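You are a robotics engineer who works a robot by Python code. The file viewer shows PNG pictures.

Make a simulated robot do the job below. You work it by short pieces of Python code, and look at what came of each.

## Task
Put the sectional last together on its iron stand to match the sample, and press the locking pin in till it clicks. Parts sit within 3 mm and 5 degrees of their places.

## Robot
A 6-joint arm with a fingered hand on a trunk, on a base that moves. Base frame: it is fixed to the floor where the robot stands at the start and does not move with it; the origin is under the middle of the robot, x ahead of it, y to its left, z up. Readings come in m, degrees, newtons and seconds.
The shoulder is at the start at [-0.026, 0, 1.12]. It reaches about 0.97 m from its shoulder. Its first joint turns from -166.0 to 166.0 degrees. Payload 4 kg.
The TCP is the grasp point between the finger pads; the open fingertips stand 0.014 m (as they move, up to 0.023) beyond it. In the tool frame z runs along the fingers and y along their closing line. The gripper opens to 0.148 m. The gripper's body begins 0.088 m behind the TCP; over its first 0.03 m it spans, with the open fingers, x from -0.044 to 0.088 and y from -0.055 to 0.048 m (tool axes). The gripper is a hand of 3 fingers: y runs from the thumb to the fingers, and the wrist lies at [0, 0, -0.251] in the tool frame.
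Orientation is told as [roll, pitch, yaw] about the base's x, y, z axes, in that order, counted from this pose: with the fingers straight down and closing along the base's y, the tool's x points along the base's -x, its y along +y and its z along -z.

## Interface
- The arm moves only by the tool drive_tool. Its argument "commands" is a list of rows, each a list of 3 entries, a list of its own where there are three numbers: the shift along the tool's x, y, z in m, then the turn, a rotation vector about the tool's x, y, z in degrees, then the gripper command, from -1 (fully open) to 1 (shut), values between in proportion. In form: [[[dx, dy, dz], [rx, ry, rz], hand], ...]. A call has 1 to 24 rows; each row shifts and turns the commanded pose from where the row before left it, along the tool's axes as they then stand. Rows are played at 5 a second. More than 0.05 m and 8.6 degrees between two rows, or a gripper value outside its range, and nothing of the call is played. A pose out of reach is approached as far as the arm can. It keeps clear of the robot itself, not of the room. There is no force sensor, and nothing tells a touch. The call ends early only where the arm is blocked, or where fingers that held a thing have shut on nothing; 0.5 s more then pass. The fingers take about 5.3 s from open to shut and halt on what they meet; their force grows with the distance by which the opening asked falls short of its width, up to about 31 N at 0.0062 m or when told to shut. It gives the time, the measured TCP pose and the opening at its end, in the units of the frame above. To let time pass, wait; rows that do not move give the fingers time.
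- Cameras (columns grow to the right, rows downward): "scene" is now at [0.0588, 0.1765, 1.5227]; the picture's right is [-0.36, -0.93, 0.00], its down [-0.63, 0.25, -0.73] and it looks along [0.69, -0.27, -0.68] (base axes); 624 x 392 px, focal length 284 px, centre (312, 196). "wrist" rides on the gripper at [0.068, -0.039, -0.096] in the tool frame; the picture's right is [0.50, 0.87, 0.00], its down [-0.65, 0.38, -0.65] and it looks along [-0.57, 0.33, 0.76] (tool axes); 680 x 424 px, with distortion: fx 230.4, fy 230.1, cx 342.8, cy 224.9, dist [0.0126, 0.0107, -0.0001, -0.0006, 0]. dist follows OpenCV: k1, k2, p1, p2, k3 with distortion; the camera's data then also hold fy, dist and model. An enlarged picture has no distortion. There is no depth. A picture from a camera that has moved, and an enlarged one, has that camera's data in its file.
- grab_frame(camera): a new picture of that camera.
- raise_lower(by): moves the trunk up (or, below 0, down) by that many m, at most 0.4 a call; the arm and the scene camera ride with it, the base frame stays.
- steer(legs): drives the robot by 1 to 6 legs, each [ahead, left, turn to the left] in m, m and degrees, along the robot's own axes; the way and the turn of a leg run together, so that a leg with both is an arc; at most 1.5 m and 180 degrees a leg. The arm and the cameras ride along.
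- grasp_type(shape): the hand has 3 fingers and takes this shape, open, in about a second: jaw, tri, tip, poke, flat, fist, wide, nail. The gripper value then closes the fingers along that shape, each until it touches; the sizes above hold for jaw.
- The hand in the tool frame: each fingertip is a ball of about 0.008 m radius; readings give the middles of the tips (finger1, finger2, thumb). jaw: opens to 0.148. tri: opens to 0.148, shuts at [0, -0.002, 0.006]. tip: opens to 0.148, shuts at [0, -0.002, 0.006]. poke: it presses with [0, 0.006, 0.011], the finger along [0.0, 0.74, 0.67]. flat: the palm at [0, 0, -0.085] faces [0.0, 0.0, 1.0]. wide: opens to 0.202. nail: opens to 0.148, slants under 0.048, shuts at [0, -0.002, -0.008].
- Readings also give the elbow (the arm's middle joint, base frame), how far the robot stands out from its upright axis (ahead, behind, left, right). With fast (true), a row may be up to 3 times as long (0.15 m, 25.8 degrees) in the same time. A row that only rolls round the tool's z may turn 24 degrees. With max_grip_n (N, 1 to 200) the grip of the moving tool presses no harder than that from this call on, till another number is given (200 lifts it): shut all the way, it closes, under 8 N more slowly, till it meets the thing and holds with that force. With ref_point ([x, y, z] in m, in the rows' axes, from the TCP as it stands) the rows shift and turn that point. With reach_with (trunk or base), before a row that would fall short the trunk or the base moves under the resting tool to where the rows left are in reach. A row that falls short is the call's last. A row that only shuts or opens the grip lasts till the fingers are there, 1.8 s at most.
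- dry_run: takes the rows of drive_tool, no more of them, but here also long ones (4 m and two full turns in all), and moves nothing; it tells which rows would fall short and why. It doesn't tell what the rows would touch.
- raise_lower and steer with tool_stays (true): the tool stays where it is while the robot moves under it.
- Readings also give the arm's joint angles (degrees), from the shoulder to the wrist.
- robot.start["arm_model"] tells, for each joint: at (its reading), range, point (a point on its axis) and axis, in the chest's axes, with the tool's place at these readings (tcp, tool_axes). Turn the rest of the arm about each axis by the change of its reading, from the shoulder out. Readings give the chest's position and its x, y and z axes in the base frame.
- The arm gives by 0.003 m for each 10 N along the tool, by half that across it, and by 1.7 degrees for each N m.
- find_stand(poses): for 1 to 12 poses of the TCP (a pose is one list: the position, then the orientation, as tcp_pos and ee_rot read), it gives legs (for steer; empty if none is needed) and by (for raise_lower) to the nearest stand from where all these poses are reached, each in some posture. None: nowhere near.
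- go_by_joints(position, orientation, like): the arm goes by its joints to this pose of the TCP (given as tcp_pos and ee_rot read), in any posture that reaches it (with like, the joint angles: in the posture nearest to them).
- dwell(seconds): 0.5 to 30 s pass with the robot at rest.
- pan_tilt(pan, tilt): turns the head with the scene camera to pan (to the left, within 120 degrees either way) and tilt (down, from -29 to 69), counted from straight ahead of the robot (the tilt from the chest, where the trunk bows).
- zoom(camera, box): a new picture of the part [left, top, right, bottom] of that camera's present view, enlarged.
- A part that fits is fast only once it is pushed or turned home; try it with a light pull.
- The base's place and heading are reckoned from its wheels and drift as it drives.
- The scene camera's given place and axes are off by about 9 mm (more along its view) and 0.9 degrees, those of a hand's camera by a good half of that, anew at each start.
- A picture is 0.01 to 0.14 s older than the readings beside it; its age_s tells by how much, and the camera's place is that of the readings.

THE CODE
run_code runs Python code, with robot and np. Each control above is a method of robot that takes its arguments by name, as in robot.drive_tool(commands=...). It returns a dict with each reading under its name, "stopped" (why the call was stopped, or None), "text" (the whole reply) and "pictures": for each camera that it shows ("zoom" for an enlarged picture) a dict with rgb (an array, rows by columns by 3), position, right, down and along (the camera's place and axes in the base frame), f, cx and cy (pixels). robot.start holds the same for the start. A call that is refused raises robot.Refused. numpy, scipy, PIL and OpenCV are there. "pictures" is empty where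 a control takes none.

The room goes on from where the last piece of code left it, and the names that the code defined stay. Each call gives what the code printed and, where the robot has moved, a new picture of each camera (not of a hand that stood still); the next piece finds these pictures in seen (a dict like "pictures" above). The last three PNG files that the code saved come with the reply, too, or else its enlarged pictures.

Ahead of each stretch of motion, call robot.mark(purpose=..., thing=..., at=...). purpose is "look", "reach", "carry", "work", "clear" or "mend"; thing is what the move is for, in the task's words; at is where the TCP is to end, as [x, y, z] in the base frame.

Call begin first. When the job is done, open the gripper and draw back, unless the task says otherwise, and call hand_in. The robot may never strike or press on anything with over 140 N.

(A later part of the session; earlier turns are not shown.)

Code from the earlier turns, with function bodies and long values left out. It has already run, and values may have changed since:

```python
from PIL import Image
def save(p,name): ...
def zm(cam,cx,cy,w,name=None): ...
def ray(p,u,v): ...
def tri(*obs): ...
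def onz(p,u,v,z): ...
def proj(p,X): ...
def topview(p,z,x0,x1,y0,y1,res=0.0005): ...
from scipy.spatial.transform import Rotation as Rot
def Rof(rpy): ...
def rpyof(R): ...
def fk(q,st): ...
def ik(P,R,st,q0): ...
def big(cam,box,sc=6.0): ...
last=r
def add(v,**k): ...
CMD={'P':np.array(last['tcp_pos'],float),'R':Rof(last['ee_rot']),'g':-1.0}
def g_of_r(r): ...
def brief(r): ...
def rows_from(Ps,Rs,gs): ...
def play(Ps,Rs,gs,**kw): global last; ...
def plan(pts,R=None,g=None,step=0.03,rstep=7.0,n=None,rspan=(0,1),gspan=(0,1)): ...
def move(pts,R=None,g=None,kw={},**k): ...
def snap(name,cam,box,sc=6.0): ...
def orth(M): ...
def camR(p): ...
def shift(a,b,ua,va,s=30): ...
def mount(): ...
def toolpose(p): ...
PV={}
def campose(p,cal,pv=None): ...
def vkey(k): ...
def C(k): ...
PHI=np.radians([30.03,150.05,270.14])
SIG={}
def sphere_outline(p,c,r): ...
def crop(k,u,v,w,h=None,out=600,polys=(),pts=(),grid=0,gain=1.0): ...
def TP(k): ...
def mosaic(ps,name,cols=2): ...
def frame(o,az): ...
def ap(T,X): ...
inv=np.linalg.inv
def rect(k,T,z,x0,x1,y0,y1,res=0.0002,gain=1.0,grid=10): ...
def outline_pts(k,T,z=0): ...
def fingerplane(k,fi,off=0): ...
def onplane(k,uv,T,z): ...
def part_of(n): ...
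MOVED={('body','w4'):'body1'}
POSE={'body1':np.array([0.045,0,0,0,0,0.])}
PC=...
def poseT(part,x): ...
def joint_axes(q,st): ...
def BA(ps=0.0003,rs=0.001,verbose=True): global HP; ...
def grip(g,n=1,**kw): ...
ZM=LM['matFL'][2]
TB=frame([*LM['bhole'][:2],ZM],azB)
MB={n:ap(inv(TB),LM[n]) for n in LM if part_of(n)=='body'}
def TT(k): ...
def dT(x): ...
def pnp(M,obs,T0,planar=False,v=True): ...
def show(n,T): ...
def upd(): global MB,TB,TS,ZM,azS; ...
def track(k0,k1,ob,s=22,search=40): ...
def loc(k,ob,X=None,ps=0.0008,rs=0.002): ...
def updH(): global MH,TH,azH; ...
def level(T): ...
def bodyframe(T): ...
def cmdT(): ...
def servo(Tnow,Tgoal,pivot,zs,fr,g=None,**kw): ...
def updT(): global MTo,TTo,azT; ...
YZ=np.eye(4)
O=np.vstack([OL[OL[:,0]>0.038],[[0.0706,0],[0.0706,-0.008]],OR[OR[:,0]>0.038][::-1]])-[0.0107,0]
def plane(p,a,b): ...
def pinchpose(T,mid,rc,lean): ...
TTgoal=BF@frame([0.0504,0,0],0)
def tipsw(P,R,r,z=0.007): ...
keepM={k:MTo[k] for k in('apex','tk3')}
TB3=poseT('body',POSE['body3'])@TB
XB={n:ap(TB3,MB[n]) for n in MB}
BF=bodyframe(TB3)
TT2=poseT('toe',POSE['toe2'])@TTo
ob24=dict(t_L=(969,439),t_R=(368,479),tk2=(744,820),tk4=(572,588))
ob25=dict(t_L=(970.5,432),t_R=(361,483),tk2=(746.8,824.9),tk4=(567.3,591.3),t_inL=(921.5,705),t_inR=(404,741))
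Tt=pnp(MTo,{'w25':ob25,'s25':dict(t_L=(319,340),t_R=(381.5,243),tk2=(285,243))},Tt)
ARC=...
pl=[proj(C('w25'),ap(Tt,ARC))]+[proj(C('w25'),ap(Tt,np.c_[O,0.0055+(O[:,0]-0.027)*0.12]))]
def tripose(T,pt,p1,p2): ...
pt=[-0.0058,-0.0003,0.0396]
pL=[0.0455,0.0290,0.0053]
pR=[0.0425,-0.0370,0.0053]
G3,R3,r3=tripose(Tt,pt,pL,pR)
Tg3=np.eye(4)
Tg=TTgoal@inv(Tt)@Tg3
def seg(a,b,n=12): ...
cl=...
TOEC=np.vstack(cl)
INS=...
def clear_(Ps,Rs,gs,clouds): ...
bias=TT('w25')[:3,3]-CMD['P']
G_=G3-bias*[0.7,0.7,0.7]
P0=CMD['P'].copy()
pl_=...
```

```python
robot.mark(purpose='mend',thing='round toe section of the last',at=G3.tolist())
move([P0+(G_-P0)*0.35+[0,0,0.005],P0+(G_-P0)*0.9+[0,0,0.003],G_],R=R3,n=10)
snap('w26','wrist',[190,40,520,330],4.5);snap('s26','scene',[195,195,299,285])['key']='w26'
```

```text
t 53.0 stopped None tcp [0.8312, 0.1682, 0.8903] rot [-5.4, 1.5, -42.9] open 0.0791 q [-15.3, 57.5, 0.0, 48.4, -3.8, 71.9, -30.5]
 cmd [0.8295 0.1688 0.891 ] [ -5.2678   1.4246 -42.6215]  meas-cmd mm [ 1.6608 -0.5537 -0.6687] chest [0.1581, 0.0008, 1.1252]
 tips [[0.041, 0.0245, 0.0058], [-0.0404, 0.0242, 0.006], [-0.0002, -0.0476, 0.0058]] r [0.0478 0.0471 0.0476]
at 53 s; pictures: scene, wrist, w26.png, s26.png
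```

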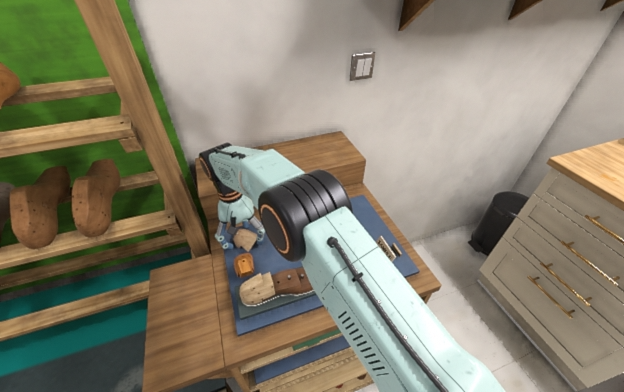

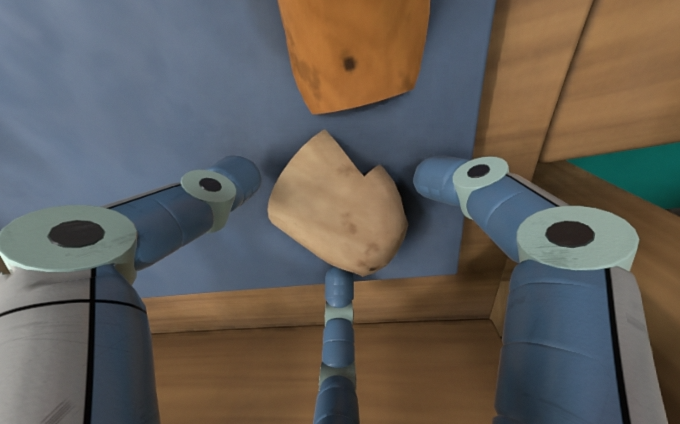

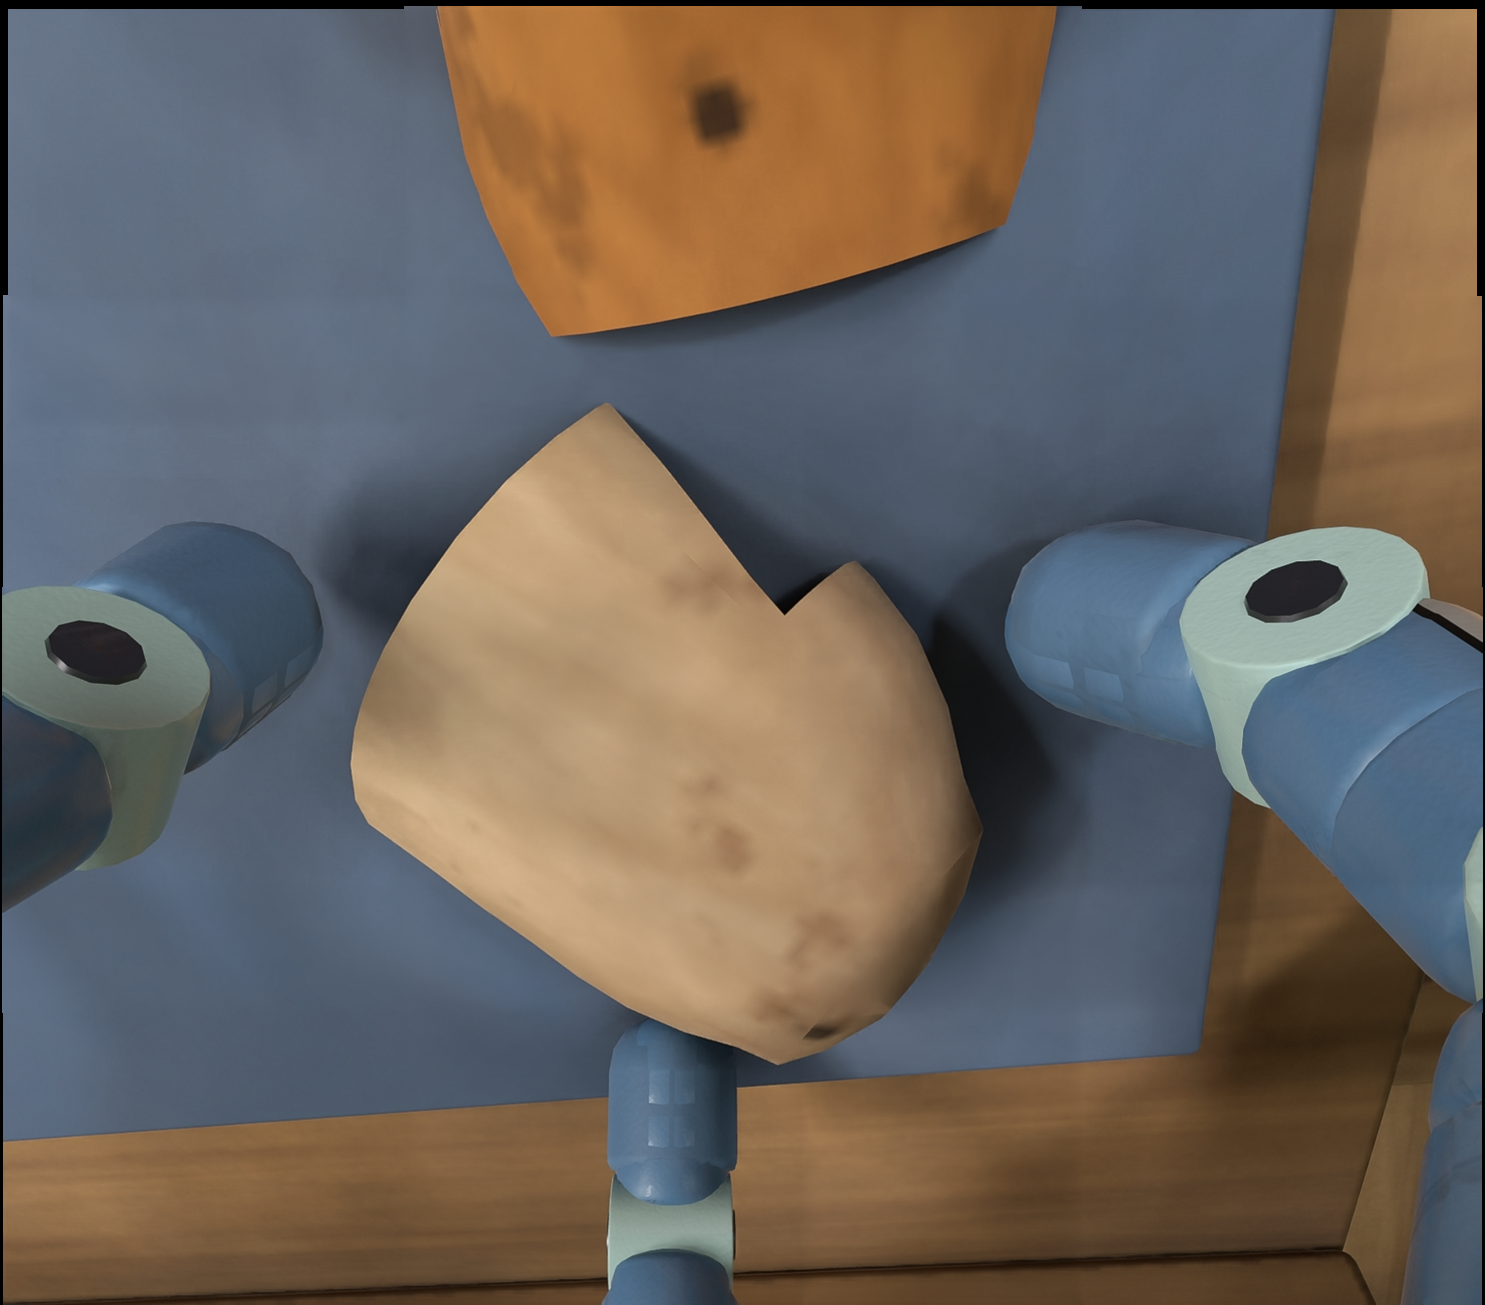

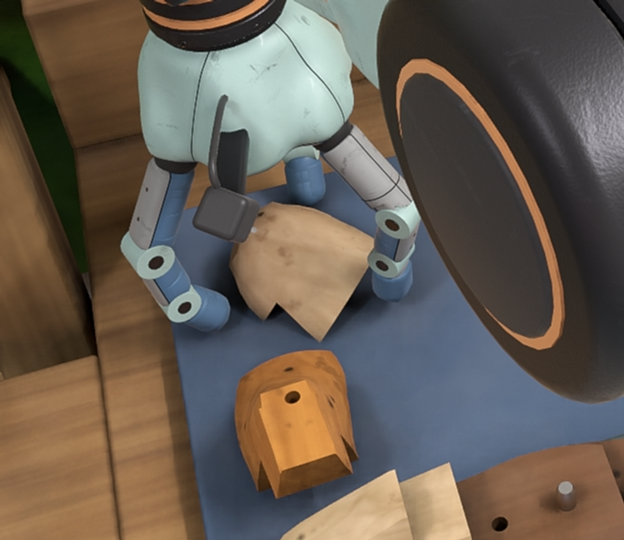

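```python
ob25.update(t_oL=(840,955),t_oR=(501,974),tk5=(618,999),tk6=(783,768))
ob26=dict(t_L=(607,402),t_inL=(785,615),t_oL=(983,829),t_oR=(778,1065),tk5=(820,1032),tk6=(706,785),tk2=(730,851))
add('w25',**ob25,i_frontR=(1008,353),ik3=(1310,441));add('w26',**ob26,i_frontR=(552,336),i_frontL=(1006,223),ik3=(718,114),matBL=(1200,1052))
add('s26',t_L=(320,341),t_inL=(277,302.5),ihole=(292.5,397.5))
MOVED[('toe','w25')]=MOVED[('toe','w26')]='toe3';SIG.update(tk6=2,tk5=1.5,tk4=1.5)
T=Tt@inv(TTo);POSE['toe3']=np.r_[ap(T,PC['toe'])-PC['toe'],Rot.from_matrix(T[:3,:3]).as_rotvec()]
def refresh(v=False):
    global TB3,XB,BF
    BA(ps=0.0005,verbose=v);upd();updH();updT();MTo.update(keepM);TB3=poseT('body',POSE['body3'])@TB;XB={n:ap(TB3,MB[n]) for n in MB};BF=bodyframe(TB3)
refresh(True)
print({n:np.round(v*1000,1).tolist() for n,v in MTo.items()})
Tt=poseT('toe',POSE['toe3'])@TTo
print(ap(inv(Tt),tipsw(*TP('w26'),r3,0.0052))*1000)
```

```text
s1  rms 1.01 [('b_rearR', [3.3, 0.4]), ('h_ledR', [2.8, -1.3])]
w1  rms 0.93 [('matFR', [0.6, 3.2]), ('matBL', [-2.8, 1.3])]
w2  rms 1.00 [('b_stepR', [2.8, -0.1]), ('pb3', [-0.9, 3.1]), ('i_inR', [-3.3, 2.4])]
w3  rms 1.00 [('oK', [1.2, 4.2]), ('tk1', [-3.9, 0.3])]
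w4 body1 rms 0.74 [('b_fstepL', [-0.4, -2.6])]
s7 body2 rms 1.00 [('bk2', [0.1, 3.2])]
w7  rms 0.98 [('i_topR', [0.1, 3.6])]
w10  rms 1.22 [('i_topR', [-1.3, -3.0]), ('oK', [-4.7, -2.8])]
w11  rms 0.71 [('matBR', [-2.9, 0.0])]
w19  rms 1.11 [('tk2', [-0.4, 2.9])]
w4  rms 1.16 [('tk1', [-2.6, 0.9])]
s4  rms 1.48 [('t_R', [1.4, 2.5])]
w25 toe3 rms 1.42 [('t_oL', [0.5, -5.2])]
hand w1f 0 0 [ 5.028  -0.0979]
axis -0.29
axis -0.38
wrist [ 0.003  -0.0058  0.0127 -0.002  -0.0041 -0.0001] sd [0.0002 0.0006 0.0007 0.0009 0.0009 0.0009] tool [-0.0018  0.0046  0.0134]
scene [-0.0023 -0.0037  0.0012  0.0031  0.0003  0.0021] sd [0.0009 0.0009 0.0007 0.0011 0.0012 0.0008]
[ 0.0783  0.0084 -0.0162  0.0664  0.0088 -0.0478]
w1 [ 0.2  0.1 -0.1  0.  -0.2 -0.2]
w10 [ 0.2 -0.1 -0.2  0.  -0.6  0.8]
w11 [-0.3  0.3 -0.1  0.   0.6 -0.5]
w12 [ 0.2 -0.7  1.1 -0.2 -0.   0.1]
w14 [-0.2 -1.   0.6 -0.2  0.1 -0.8]
w15 [-0.4  1.  -0.5  0.3 -0.3 -0.4]
w17 [-0.7 -0.6 -0.1  0.2 -0.2 -0.1]
w18 [ 0.2  0.2  0.5  0.2 -0.   1. ]
w19 [ 0.5  0.2 -0.3 -0.1 -0.  -0.6]
w2 [ 0.  -0.2  0.3 -0.4  0.3 -0.9]
w20 [ 0.4  1.1  1.3  0.1 -0.3  0.8]
w22 [ 0.  -0.7 -0.2 -0.5 -0.3  0.1]
w23 [-1.1  0.8 -0.5  0.3  0.5 -0.1]
w25 [ 0.2 -0.6 -0.2 -0.5 -0.1  0.2]
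w26 [-0.  -0.7  0.4 -0.1  0.1  0.3]
w3 [-0.1 -0.5 -0.6 -0.4  1.   0.4]
w4 [ 0.3 -0.1 -1.3  0.4  0.  -0.3]
w5 [-1.   0.6  0.2 -0.   0.2  0.3]
w7 [ 1.1  0.   0.4  0.1 -0.5 -0.2]
w8 [ 0.2  0.7 -0.7  0.3  0.  -0.1]
w9 [-0.2  0.2  0.2  0.1  0.1  0.1]
body1 [ 0.0428 -0.0284  0.    ] [ 0.0122 -0.0002 -4.433 ]
body2 [-0.1621  0.0421  0.0376] [ 0.0945  0.1253 -7.7239]
body3 [-0.1611  0.0432  0.0141] [ 0.2055 -0.1753 -7.4514]
toe2 [-0.0101 -0.0109  0.    ] [ 0.0075  0.0096 -6.1869]
toe3 [-0.0133 -0.0173 -0.0041] [ 23.7734 -17.1884  -6.4458]
{'t_L': [-0.0, 31.0, 16.5], 't_R': [0.0, -31.8, 16.7], 't_inL': [27.0, 25.0, 16.4], 'tk1': [0.0, 13.9, 21.1], 'tk2': [37.5, 6.0, 25.6], 't_inR': [27.0, -30.0, 16.5], 'tk4': [14.4, -9.1, 31.6], 't_oL': [54.8, 16.0, 7.1], 't_oR': [54.6, -23.4, 11.0], 'tk5': [55.8, -8.9, 19.0], 'tk6': [31.9, 9.8, 25.4], 'apex': [0.0, -0.3, 37.1], 'tk3': [0.0, 0.8, 29.8]}
[[ 45.3802  30.7611   5.4346]
 [ 41.0742 -37.1285   6.1456]
 [ -5.1359   0.3028  39.2338]]
at 53 s; pictures: none, as the robot has not moved
```

```python
grip(1.0,max_grip_n=10)
snap('w27','wrist',[190,40,520,330],4.5);snap('s27','scene',[195,195,299,285])['key']='w27'
ob27=track('w26','w27',ob26);print(ob27)
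if len(ob27)>=4:
    T=pnp(MTo,{'w27':ob27},Tt);show('moved',inv(Tt)@T);print(ap(inv(T)@TT('w27'),np.array(last['fingertips']))*1000)
```

```text
t 55.4 stopped None tcp [0.8313, 0.1681, 0.8905] rot [-5.4, 1.6, -42.8] open 0.0481 q [-15.2, 57.5, 0.0, 48.4, -3.7, 72.0, -30.7]
 cmd [0.8295 0.1688 0.891 ] [ -5.2678   1.4246 -42.6215]  meas-cmd mm [ 1.7608 -0.6537 -0.4687] chest [0.1581, 0.0009, 1.1252]
 tips [[0.0332, 0.0188, 0.0051], [-0.0318, 0.0184, 0.0047], [0.0002, -0.0219, 0.0043]] r [0.0382 0.0367 0.0219]
{}
at 55 s; pictures: scene, wrist, w27.png, s27.png
```

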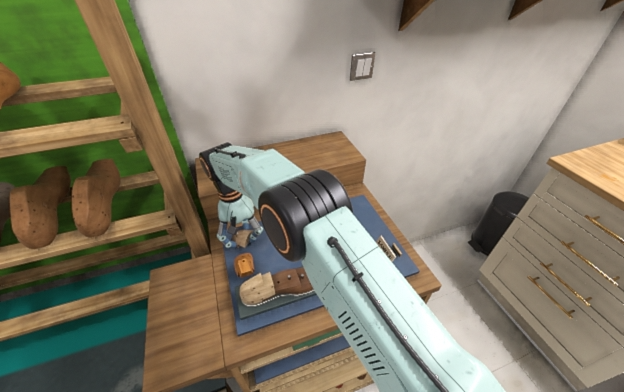

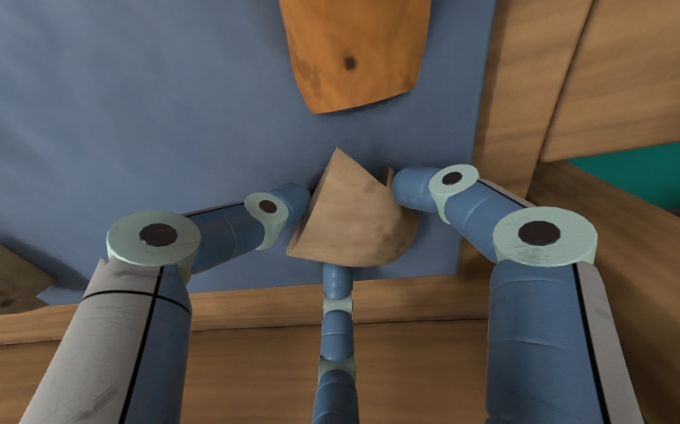

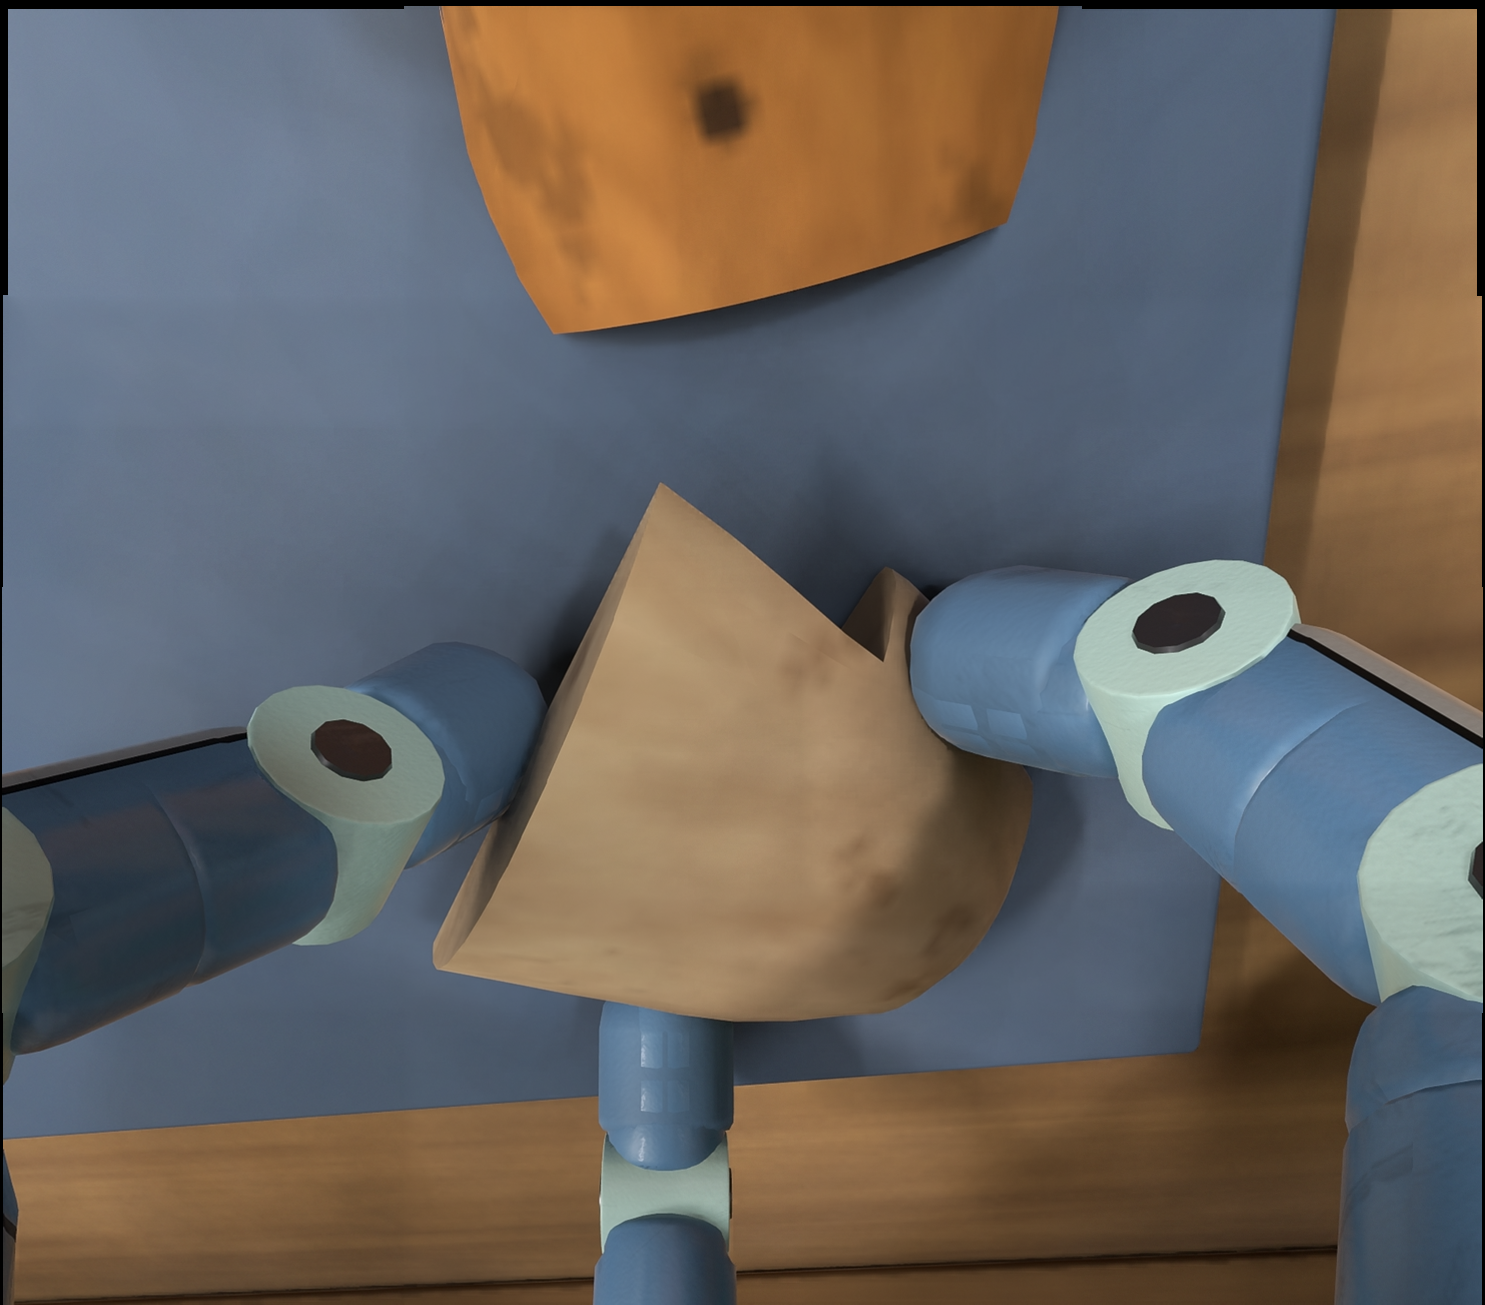

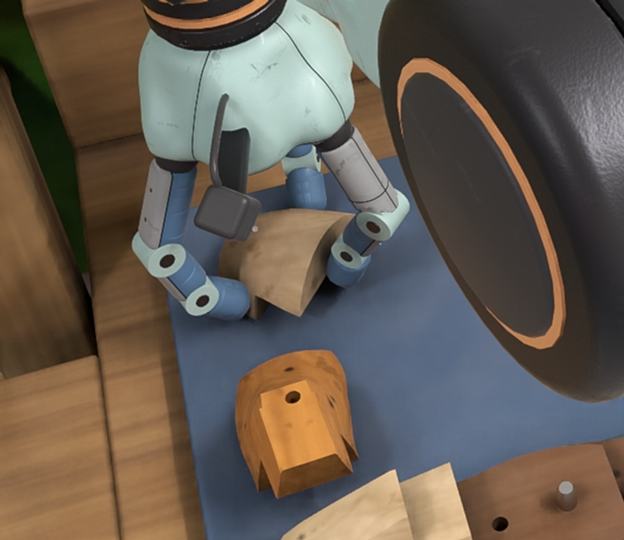

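```python
loc('w27',dict(i_frontR=(554,334),i_frontL=(1008,222),ik3=(721,111.5),matBL=(1199,1050)))
PV[vkey('s27')]=PV[vkey('s26')]
ob27=dict(t_L=(661,482),t_inL=(884,663),tk2=(874,886),tk6=(853,849),tk4=(609,952))
T=pnp(MTo,{'w27':ob27,'s27':dict(t_L=(301,317),t_inL=(254,295))},TT2);show('toe',inv(TT2)@T)
print('tips in toe',ap(inv(T)@TT('w27'),np.array(last['fingertips']))*1000)
print('tips over mat',ap(inv(TT2)@TT('w27'),np.array(last['fingertips']))*1000)
pl=[proj(C('w27'),ap(T,ARC))]+[proj(C('w27'),ap(T,np.c_[O,0.0055+(O[:,0]-0.027)*0.12]))]+[sphere_outline(C('w27'),ap(TT('w27'),np.array(f)),0.008) for f in last['fingertips']]
Image.fromarray(crop('w27',730,780,860,700,out=1100,polys=pl,pts=proj(C('w27'),ap(T,[MTo[n] for n in ob27])))).save('a.png')
print(last['text'])
```

```text
loc w27 [-0.48 -0.15 -0.57  0.08 -0.43 -0.14] max res 0.7
pnp rms 1.75 max 4.1
toe [5.1  0.75 2.93] mm [ 1.7   5.77 -1.12] deg
tips in toe [[ 37.538   28.798   14.2976]
 [ 34.5771 -36.1365  14.5503]
 [ -4.4344  -2.5756  14.6691]]
tips over mat [[ 44.5202  28.3447  14.2273]
 [ 40.1331 -36.495   12.8555]
 [  2.0967  -2.1999  17.8879]]
clock: 55.4
tcp_pos: [0.8313, 0.1681, 0.8905]
ee_rot: [-5.4, 1.6, -42.8]
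opening: 0.0481
shape: jaw
fingertips: [[0.0332, 0.0188, 0.0051], [-0.0318, 0.0184, 0.0047], [0.0002, -0.0219, 0.0043]]
joint angles: [-15.2, 57.5, 0.0, 48.4, -3.7, 72.0, -30.7]
elbow: [0.5306, 0.0909, 1.2435]
joints allow a turn about the tool's z of: [200.0, -140.0]
trunk travel left (down, up): [-0.27, 0.046]
robot x, y, heading: [0.2163, -0.0, -0.1]
stands out: [0.694, 0.281, 0.358, 0.26]
chest position: [0.1581, 0.0009, 1.1252]
chest axes: [[0.9906, 0.0011, -0.1369], [-0.0011, 1.0, 0.0], [0.1369, 0.0002, 0.9906]]
head pan, tilt: [-21.2, 42.7]
at 55 s; pictures: a.png
```

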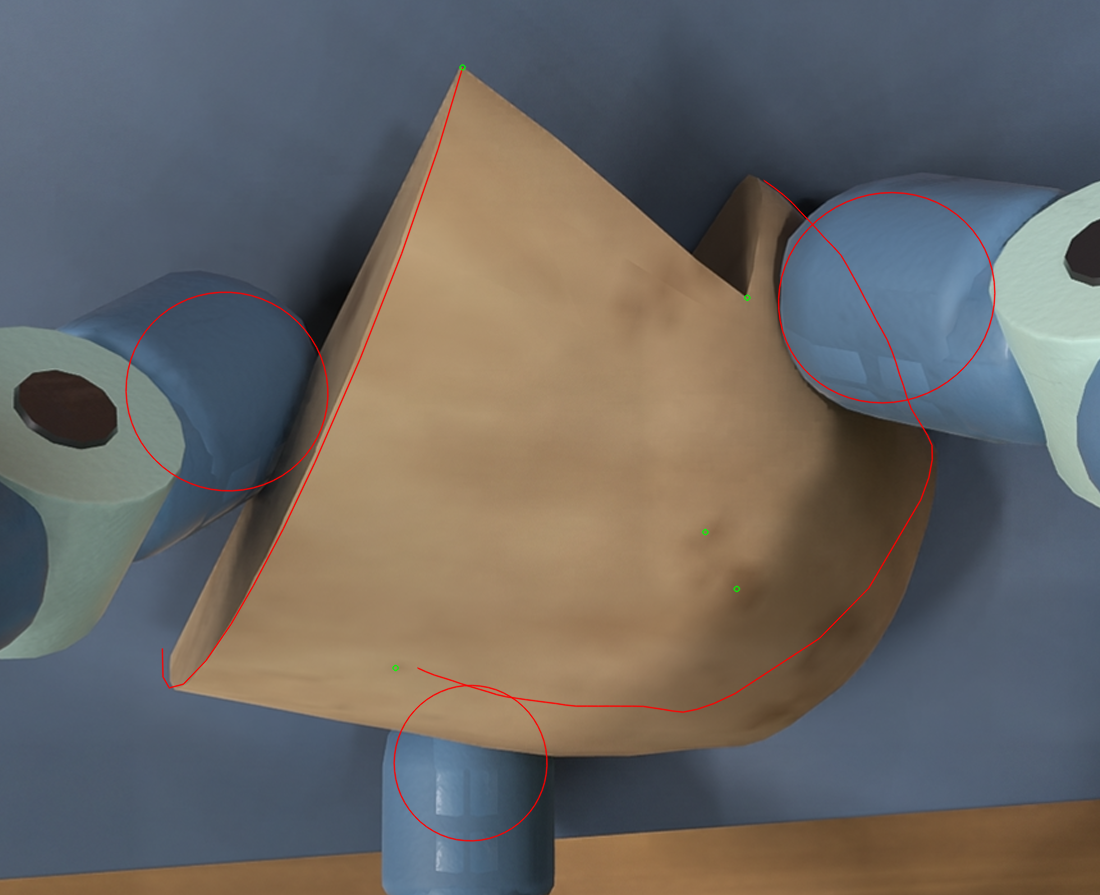

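```python
grip(g_of_r(0.0485))
snap('w28','wrist',[190,40,520,330],4.5);snap('s28','scene',[195,195,299,285])['key']='w28'
```

```text
t 56.8 stopped None tcp [0.8313, 0.168, 0.8903] rot [-5.4, 1.6, -42.8] open 0.0813 q [-15.3, 57.5, 0.0, 48.4, -3.8, 71.9, -30.6]
 cmd [0.8295 0.1688 0.891 ] [ -5.2678   1.4246 -42.6215]  meas-cmd mm [ 1.7608 -0.7537 -0.6687] chest [0.1581, 0.0009, 1.1252]
 tips [[0.0424, 0.0241, 0.0056], [-0.042, 0.024, 0.0059], [0.0005, -0.048, 0.0065]] r [0.0488 0.0484 0.048 ]
at 57 s; pictures: scene, wrist, w28.png, s28.png
```

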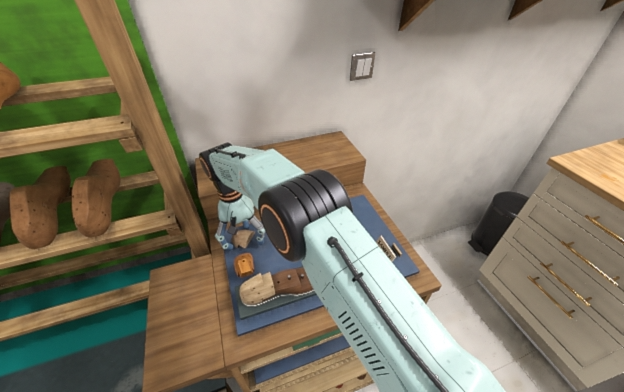

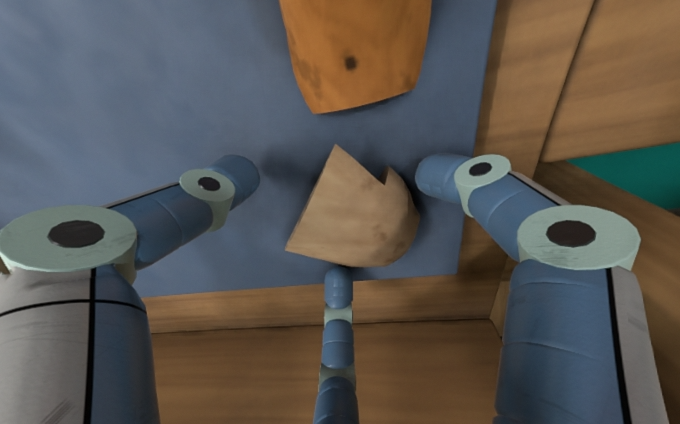

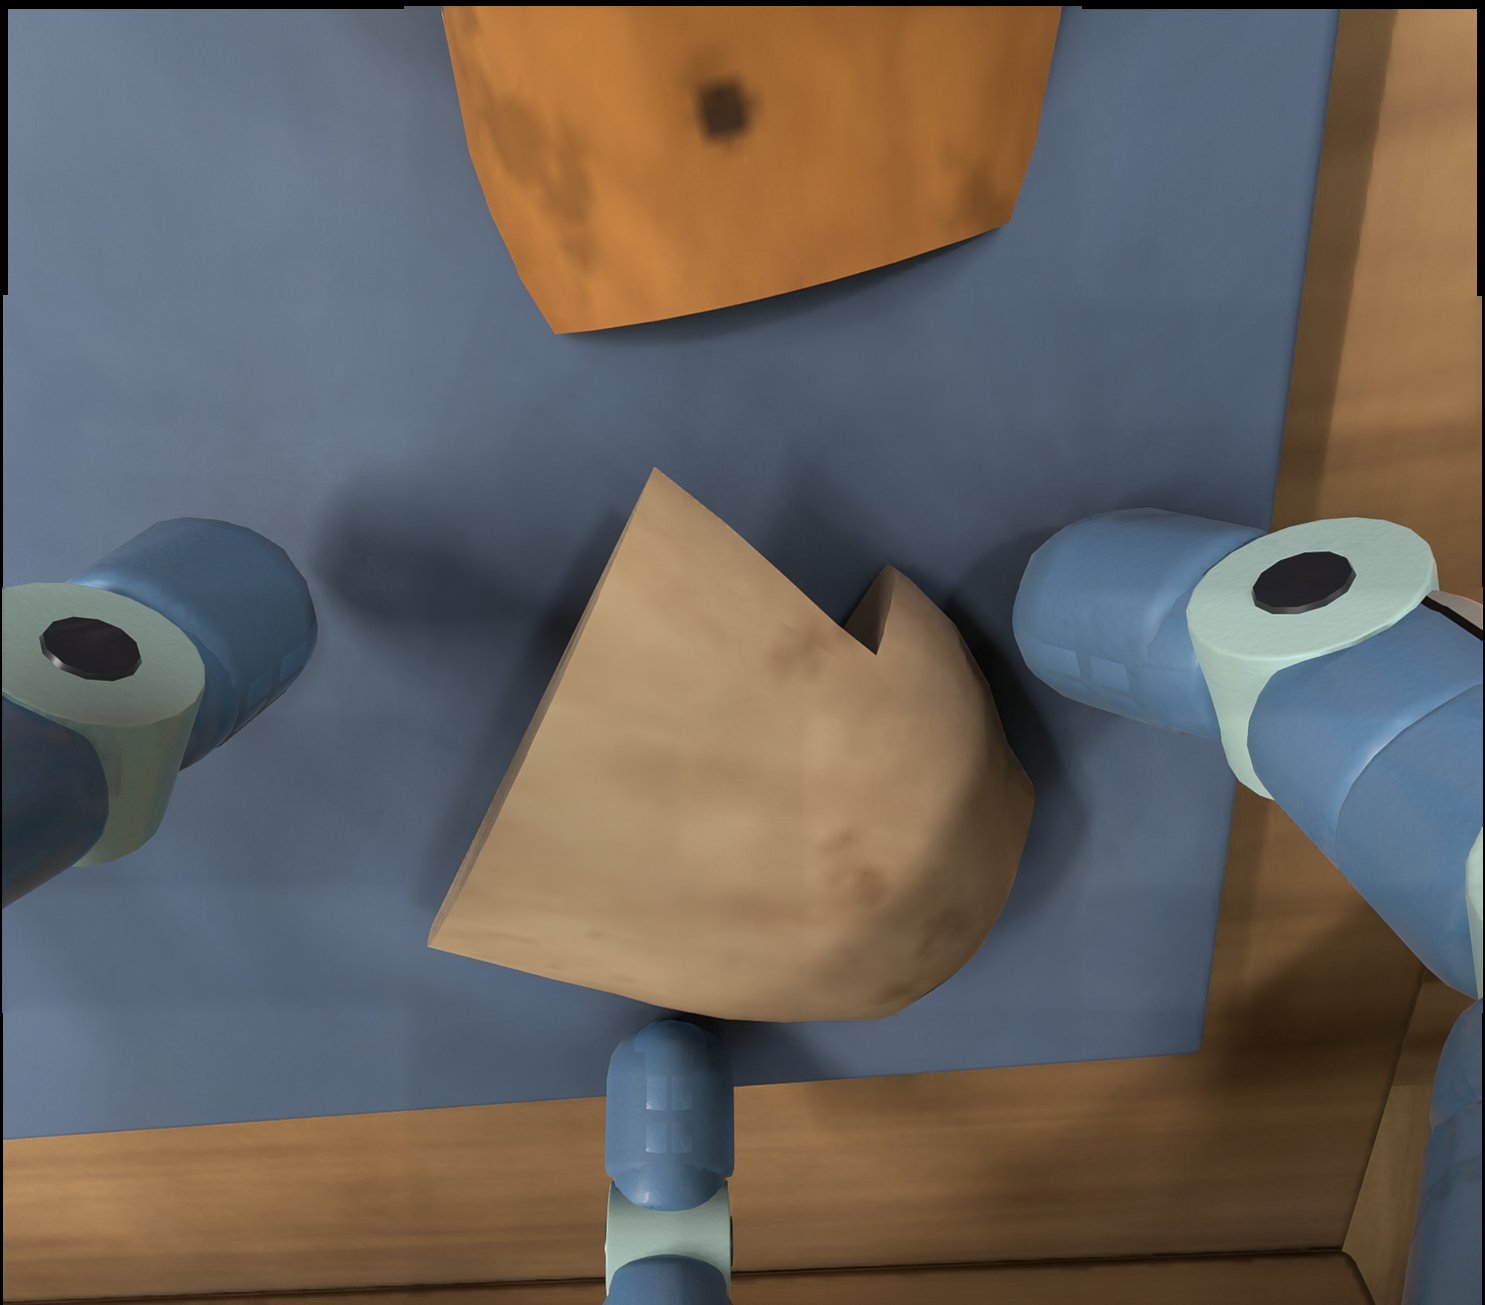

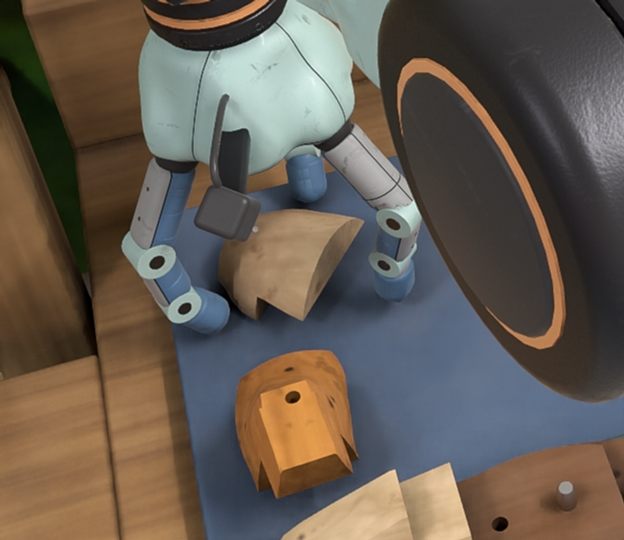

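```python
loc('w28',dict(i_frontR=(556,334),i_frontL=(1010,221.5),ik3=(723,111),matBL=(1200,1051)))
PV[vkey('s28')]=PV[vkey('s26')]
ob28=dict(t_L=(655,466),t_inL=(877,656),tk2=(866,884),tk6=(840,840),t_oL=(1035,790))
T=pnp(MTo,{'w28':ob28,'s28':dict(t_L=(303.5,321),t_inL=(257,297),t_R=(365,222))},TT2);show('toe',inv(TT2)@T)
TT4=level(pnp(MTo,{'w28':ob28,'s28':dict(t_L=(303.5,321),t_inL=(257,297),t_R=(365,222))},poseT('toe',POSE['toe2'])@TTo,planar=True));show('world',TT4)
MTo['t_botL']=onplane('w28',(889,564),TT4@YZ,0.027)[[2,0,1]];print(MTo['t_botL'])
TOEC=np.vstack(cl+[seg([0.027,a[1]*0.88-0.002,0.0165+(a[2]-0.0165)*0.62],[0.055,a[1]*0.6-0.004,0.009+(a[2]-0.0165)*0.55]) for a in ARC]+[[[0.06,-0.004,0.0135]]])
rc4=0.0390
F4=TT4@frame([0.0222,-0.0027,0],-1.5)
def pinchpose(T,mid,rc,lean,zt=0.005):
    R=T[:3,:3]@Rot.from_euler('y',-lean,degrees=True).as_matrix()@Rof([0,0,-30])
    m=np.array([rc/2*np.cos(np.radians(-30)),rc/2*np.sin(np.radians(-30))+0.0002,zt])
    return ap(T,mid)-R@m,R
G4,R4=pinchpose(F4,[0,0,0.0153],rc4,-3.5);print(G4,rpyof(R4))
for r_,z in((0.0485,0.006),(0.0425,0.0058),(rc4,0.005),(0.024,0.003)): print(r_,np.round(ap(inv(TT4),tipsw(G4,R4,r_,z))*1000,1).tolist())
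bias=TT('w28')[:3,3]-CMD['P'];print(bias*1000)
G_=G4-bias*0.8;P0=CMD['P'].copy()
pl_=plan([P0+(G_-P0)*0.12+[0,0,0.009],P0+(G_-P0)*0.45+[0,0,0.011],P0+(G_-P0)*0.92+[0,0,0.004],G_],R=R4,n=12,rspan=(0.0,0.85))
pl_[2][:9]=[g_of_r(0.052)]*9
clear_([p+bias*0.8 for p in pl_[0]],pl_[1],pl_[2],[ap(TT4,TOEC),INS])
print([round(np.linalg.norm(r_[1]),1) for r_ in rows_from(*pl_)])
```

```text
loc w28 [-0.38 -0.2  -0.35 -0.07 -0.13  0.19] max res 0.4
pnp rms 1.15 max 4.0
toe [ 6.73 -0.48 -1.08] mm [-0.04 -1.32 -0.36] deg
pnp rms 1.48 max 3.6
world [815.53 157.02 870.41] mm [ 0.    0.   50.06] deg
[0.027  0.0291 0.0026]
[0.845  0.1869 0.8895] [-1.7516  3.0306 18.5144]
0.0485 [[18.4, 39.3, 14.6], [89.9, -4.7, 10.2], [16.1, -44.7, 14.6]]
0.0425 [[21.3, 34.0, 14.6], [83.9, -4.5, 10.7], [19.2, -39.6, 14.6]]
0.039 [[23.0, 30.9, 15.3], [80.5, -4.4, 11.7], [21.1, -36.6, 15.3]]
0.024 [[30.3, 17.7, 16.8], [65.6, -4.0, 14.6], [29.1, -23.8, 16.8]]
[ 0.2424 -0.1463 -0.1502]
[[9.6, 9.2, 30.2], [25.7, 91.3, 35.7]] [ 5.8  3.4 11.7]
[[11.5, 9.6, 28.5], [23.5, 92.1, 39.7]] [ 8.8  6.  14.2]
[[15.0, 10.3, 24.9], [20.8, 93.2, 45.8]] [12.7  9.5 17.5]
[[15.8, 10.1, 20.6], [18.1, 93.8, 51.2]] [15.1 11.3 19. ]
[[16.5, 11.0, 14.2], [16.8, 94.7, 56.0]] [16.4 12.3 19.6]
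[[16.3, 14.4, 7.9], [15.4, 95.1, 61.1]] [17.1 12.6 19.5]
[[14.6, 18.3, 4.1], [13.2, 94.5, 66.1]] [16.4 11.7 18. ]
[[11.6, 20.4, 4.6], [10.3, 93.0, 71.1]] [14.3  9.6 15.2]
[[7.7, 22.4, 7.8], [7.4, 90.6, 76.3]] [11.7  6.9 11.9]
[[3.7, 20.8, 5.8], [8.9, 87.8, 75.7]] [8.9 4.5 8.9]
[[4.0, 21.8, 5.9], [8.6, 88.2, 75.6]] [6.9 2.4 6.9]
[[4.1, 22.1, 6.0], [8.5, 88.3, 75.6]] [6.2 1.7 6.2]
[np.float64(1.4), np.float64(4.3), np.float64(7.2), np.float64(7.6), np.float64(7.6), np.float64(7.6), np.float64(7.6), np.float64(7.6), np.float64(7.6), np.float64(2.2), np.float64(0.0), np.float64(0.0)]
at 57 s; pictures: none, as the robot has not moved
```

```python
robot.mark(purpose='mend',thing='round toe section of the last',at=G4.tolist())
play(pl_[0],pl_[1],[g_of_r(0.0515)]*12)
snap('w29','wrist',[190,40,520,330],4.5);snap('s29','scene',[195,195,299,285])['key']='w29'
```

```text
t 60.1 stopped None tcp [0.8457, 0.1852, 0.8894] rot [-1.7, 2.9, 18.4] open 0.0866 q [-16.5, 59.8, 0.0, 43.9, -4.2, 71.6, -90.7]
 cmd [0.8448 0.1871 0.8896] [-1.7516  3.0306 18.5144]  meas-cmd mm [ 0.8901 -1.8542 -0.239 ] chest [0.1579, 0.0009, 1.1252]
 tips [[0.044, 0.0264, 0.0057], [-0.0454, 0.0262, 0.0057], [0.0002, -0.0511, 0.0066]] r [0.0513 0.0524 0.0511]
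at 60 s; pictures: scene, wrist, w29.png, s29.png
```

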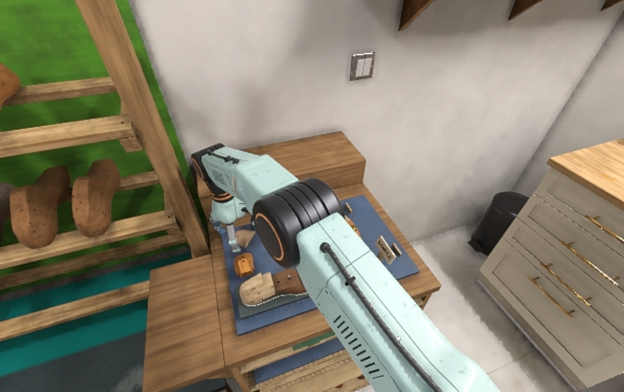

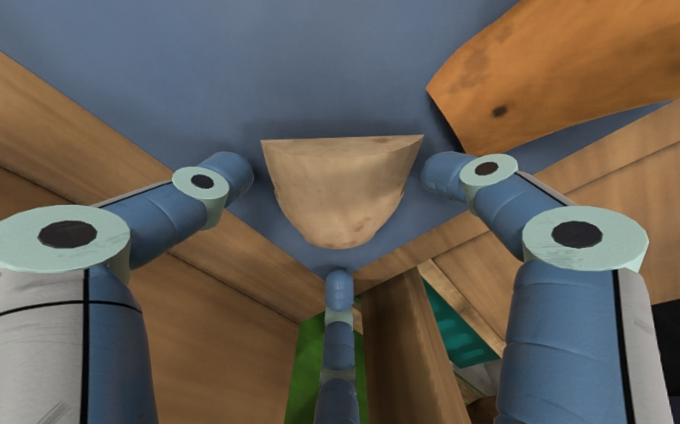

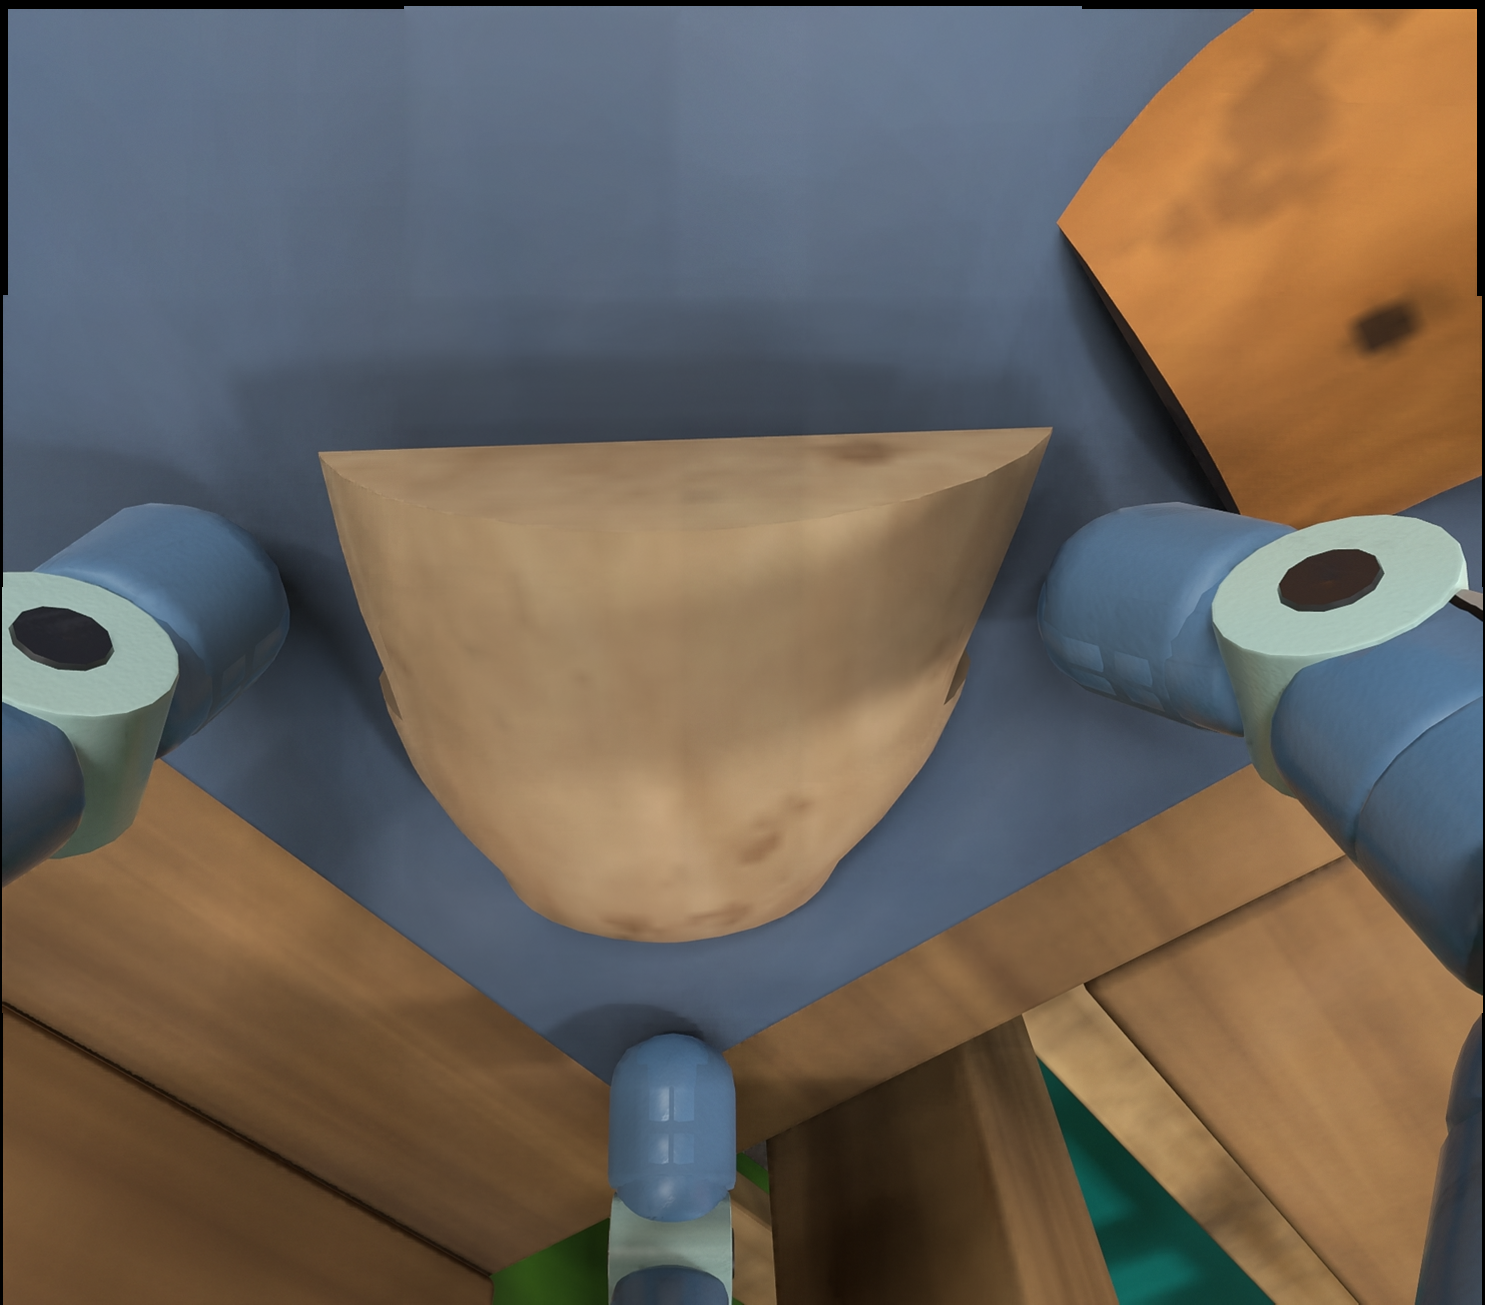

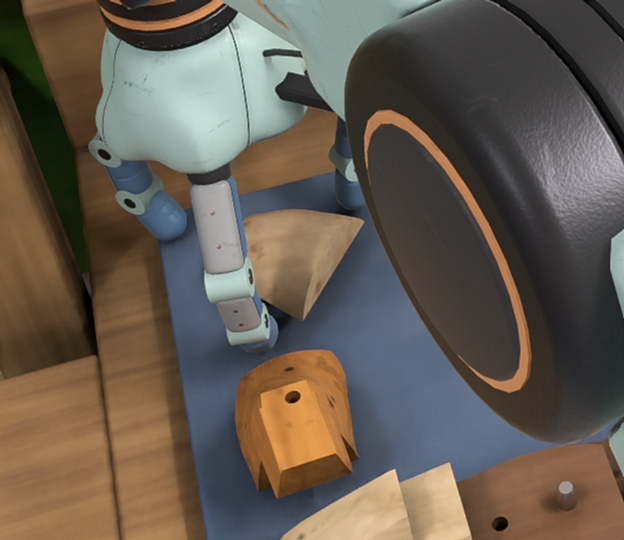

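```python
loc('w29',dict(i_frontR=(1056,222),ik3=(1386,326)))
ob29=dict(t_L=(1053,427),t_R=(318,452),t_inL=(944,706),t_inR=(404,721),tk1=(860,452),tk2=(761,849),tk4=(583,678),tk6=(796,805))
T=pnp(MTo,{'w29':ob29},TT4);show('toe',inv(TT4)@T)
q=ap(inv(T),tipsw(*TP('w29'),0.040,0.0055))*1000;print(q)
if abs(q[[0,2],2].mean()-15)<1 and 19.5<q[[0,2],0].mean()<23.5:
    grip(g_of_r(0.036),max_grip_n=6)
    snap('w30','wrist',[190,40,520,330],4.5);snap('s30','scene',[195,195,299,285])['key']='w30'
    ob30=track('w29','w30',ob29);print(ob30)
    if len(ob30)>=4:
        T1=pnp(MTo,{'w30':ob30},T);show('moved',inv(T)@T1);print(ap(inv(T1)@TT('w30'),np.array(last['fingertips']))*1000)
```

```text
loc w29 [-0.56  0.67 -0.7   0.26  0.33 -0.04] max res 0.6
pnp rms 1.50 max 4.0
toe [ 0.39  0.02 -0.35] mm [ 0.07 -0.31  0.29] deg
[[ 22.2389  31.0223  15.0454]
 [ 81.0211  -5.4501  11.1236]
 [ 20.0498 -38.1867  15.0181]]
t 62.2 stopped None tcp [0.8459, 0.1877, 0.8886] rot [-1.8, 3.1, 18.5] open 0.0577 q [-16.6, 60.1, 0.0, 43.3, -4.3, 72.2, -90.6]
 cmd [0.8448 0.1871 0.8896] [-1.7516  3.0306 18.5144]  meas-cmd mm [ 1.0901  0.6458 -1.039 ] chest [0.1581, 0.0009, 1.1252]
 tips [[0.0329, 0.0222, 0.0061], [-0.0245, 0.0147, 0.004], [0.001, -0.0366, 0.0063]] r [0.0397 0.0286 0.0366]
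{'t_R': (329.8, 472.9), 't_inL': (939.1, 743.1), 'tk1': (872.3, 487.9)}
at 62 s; pictures: scene, wrist, w30.png, s30.png
```

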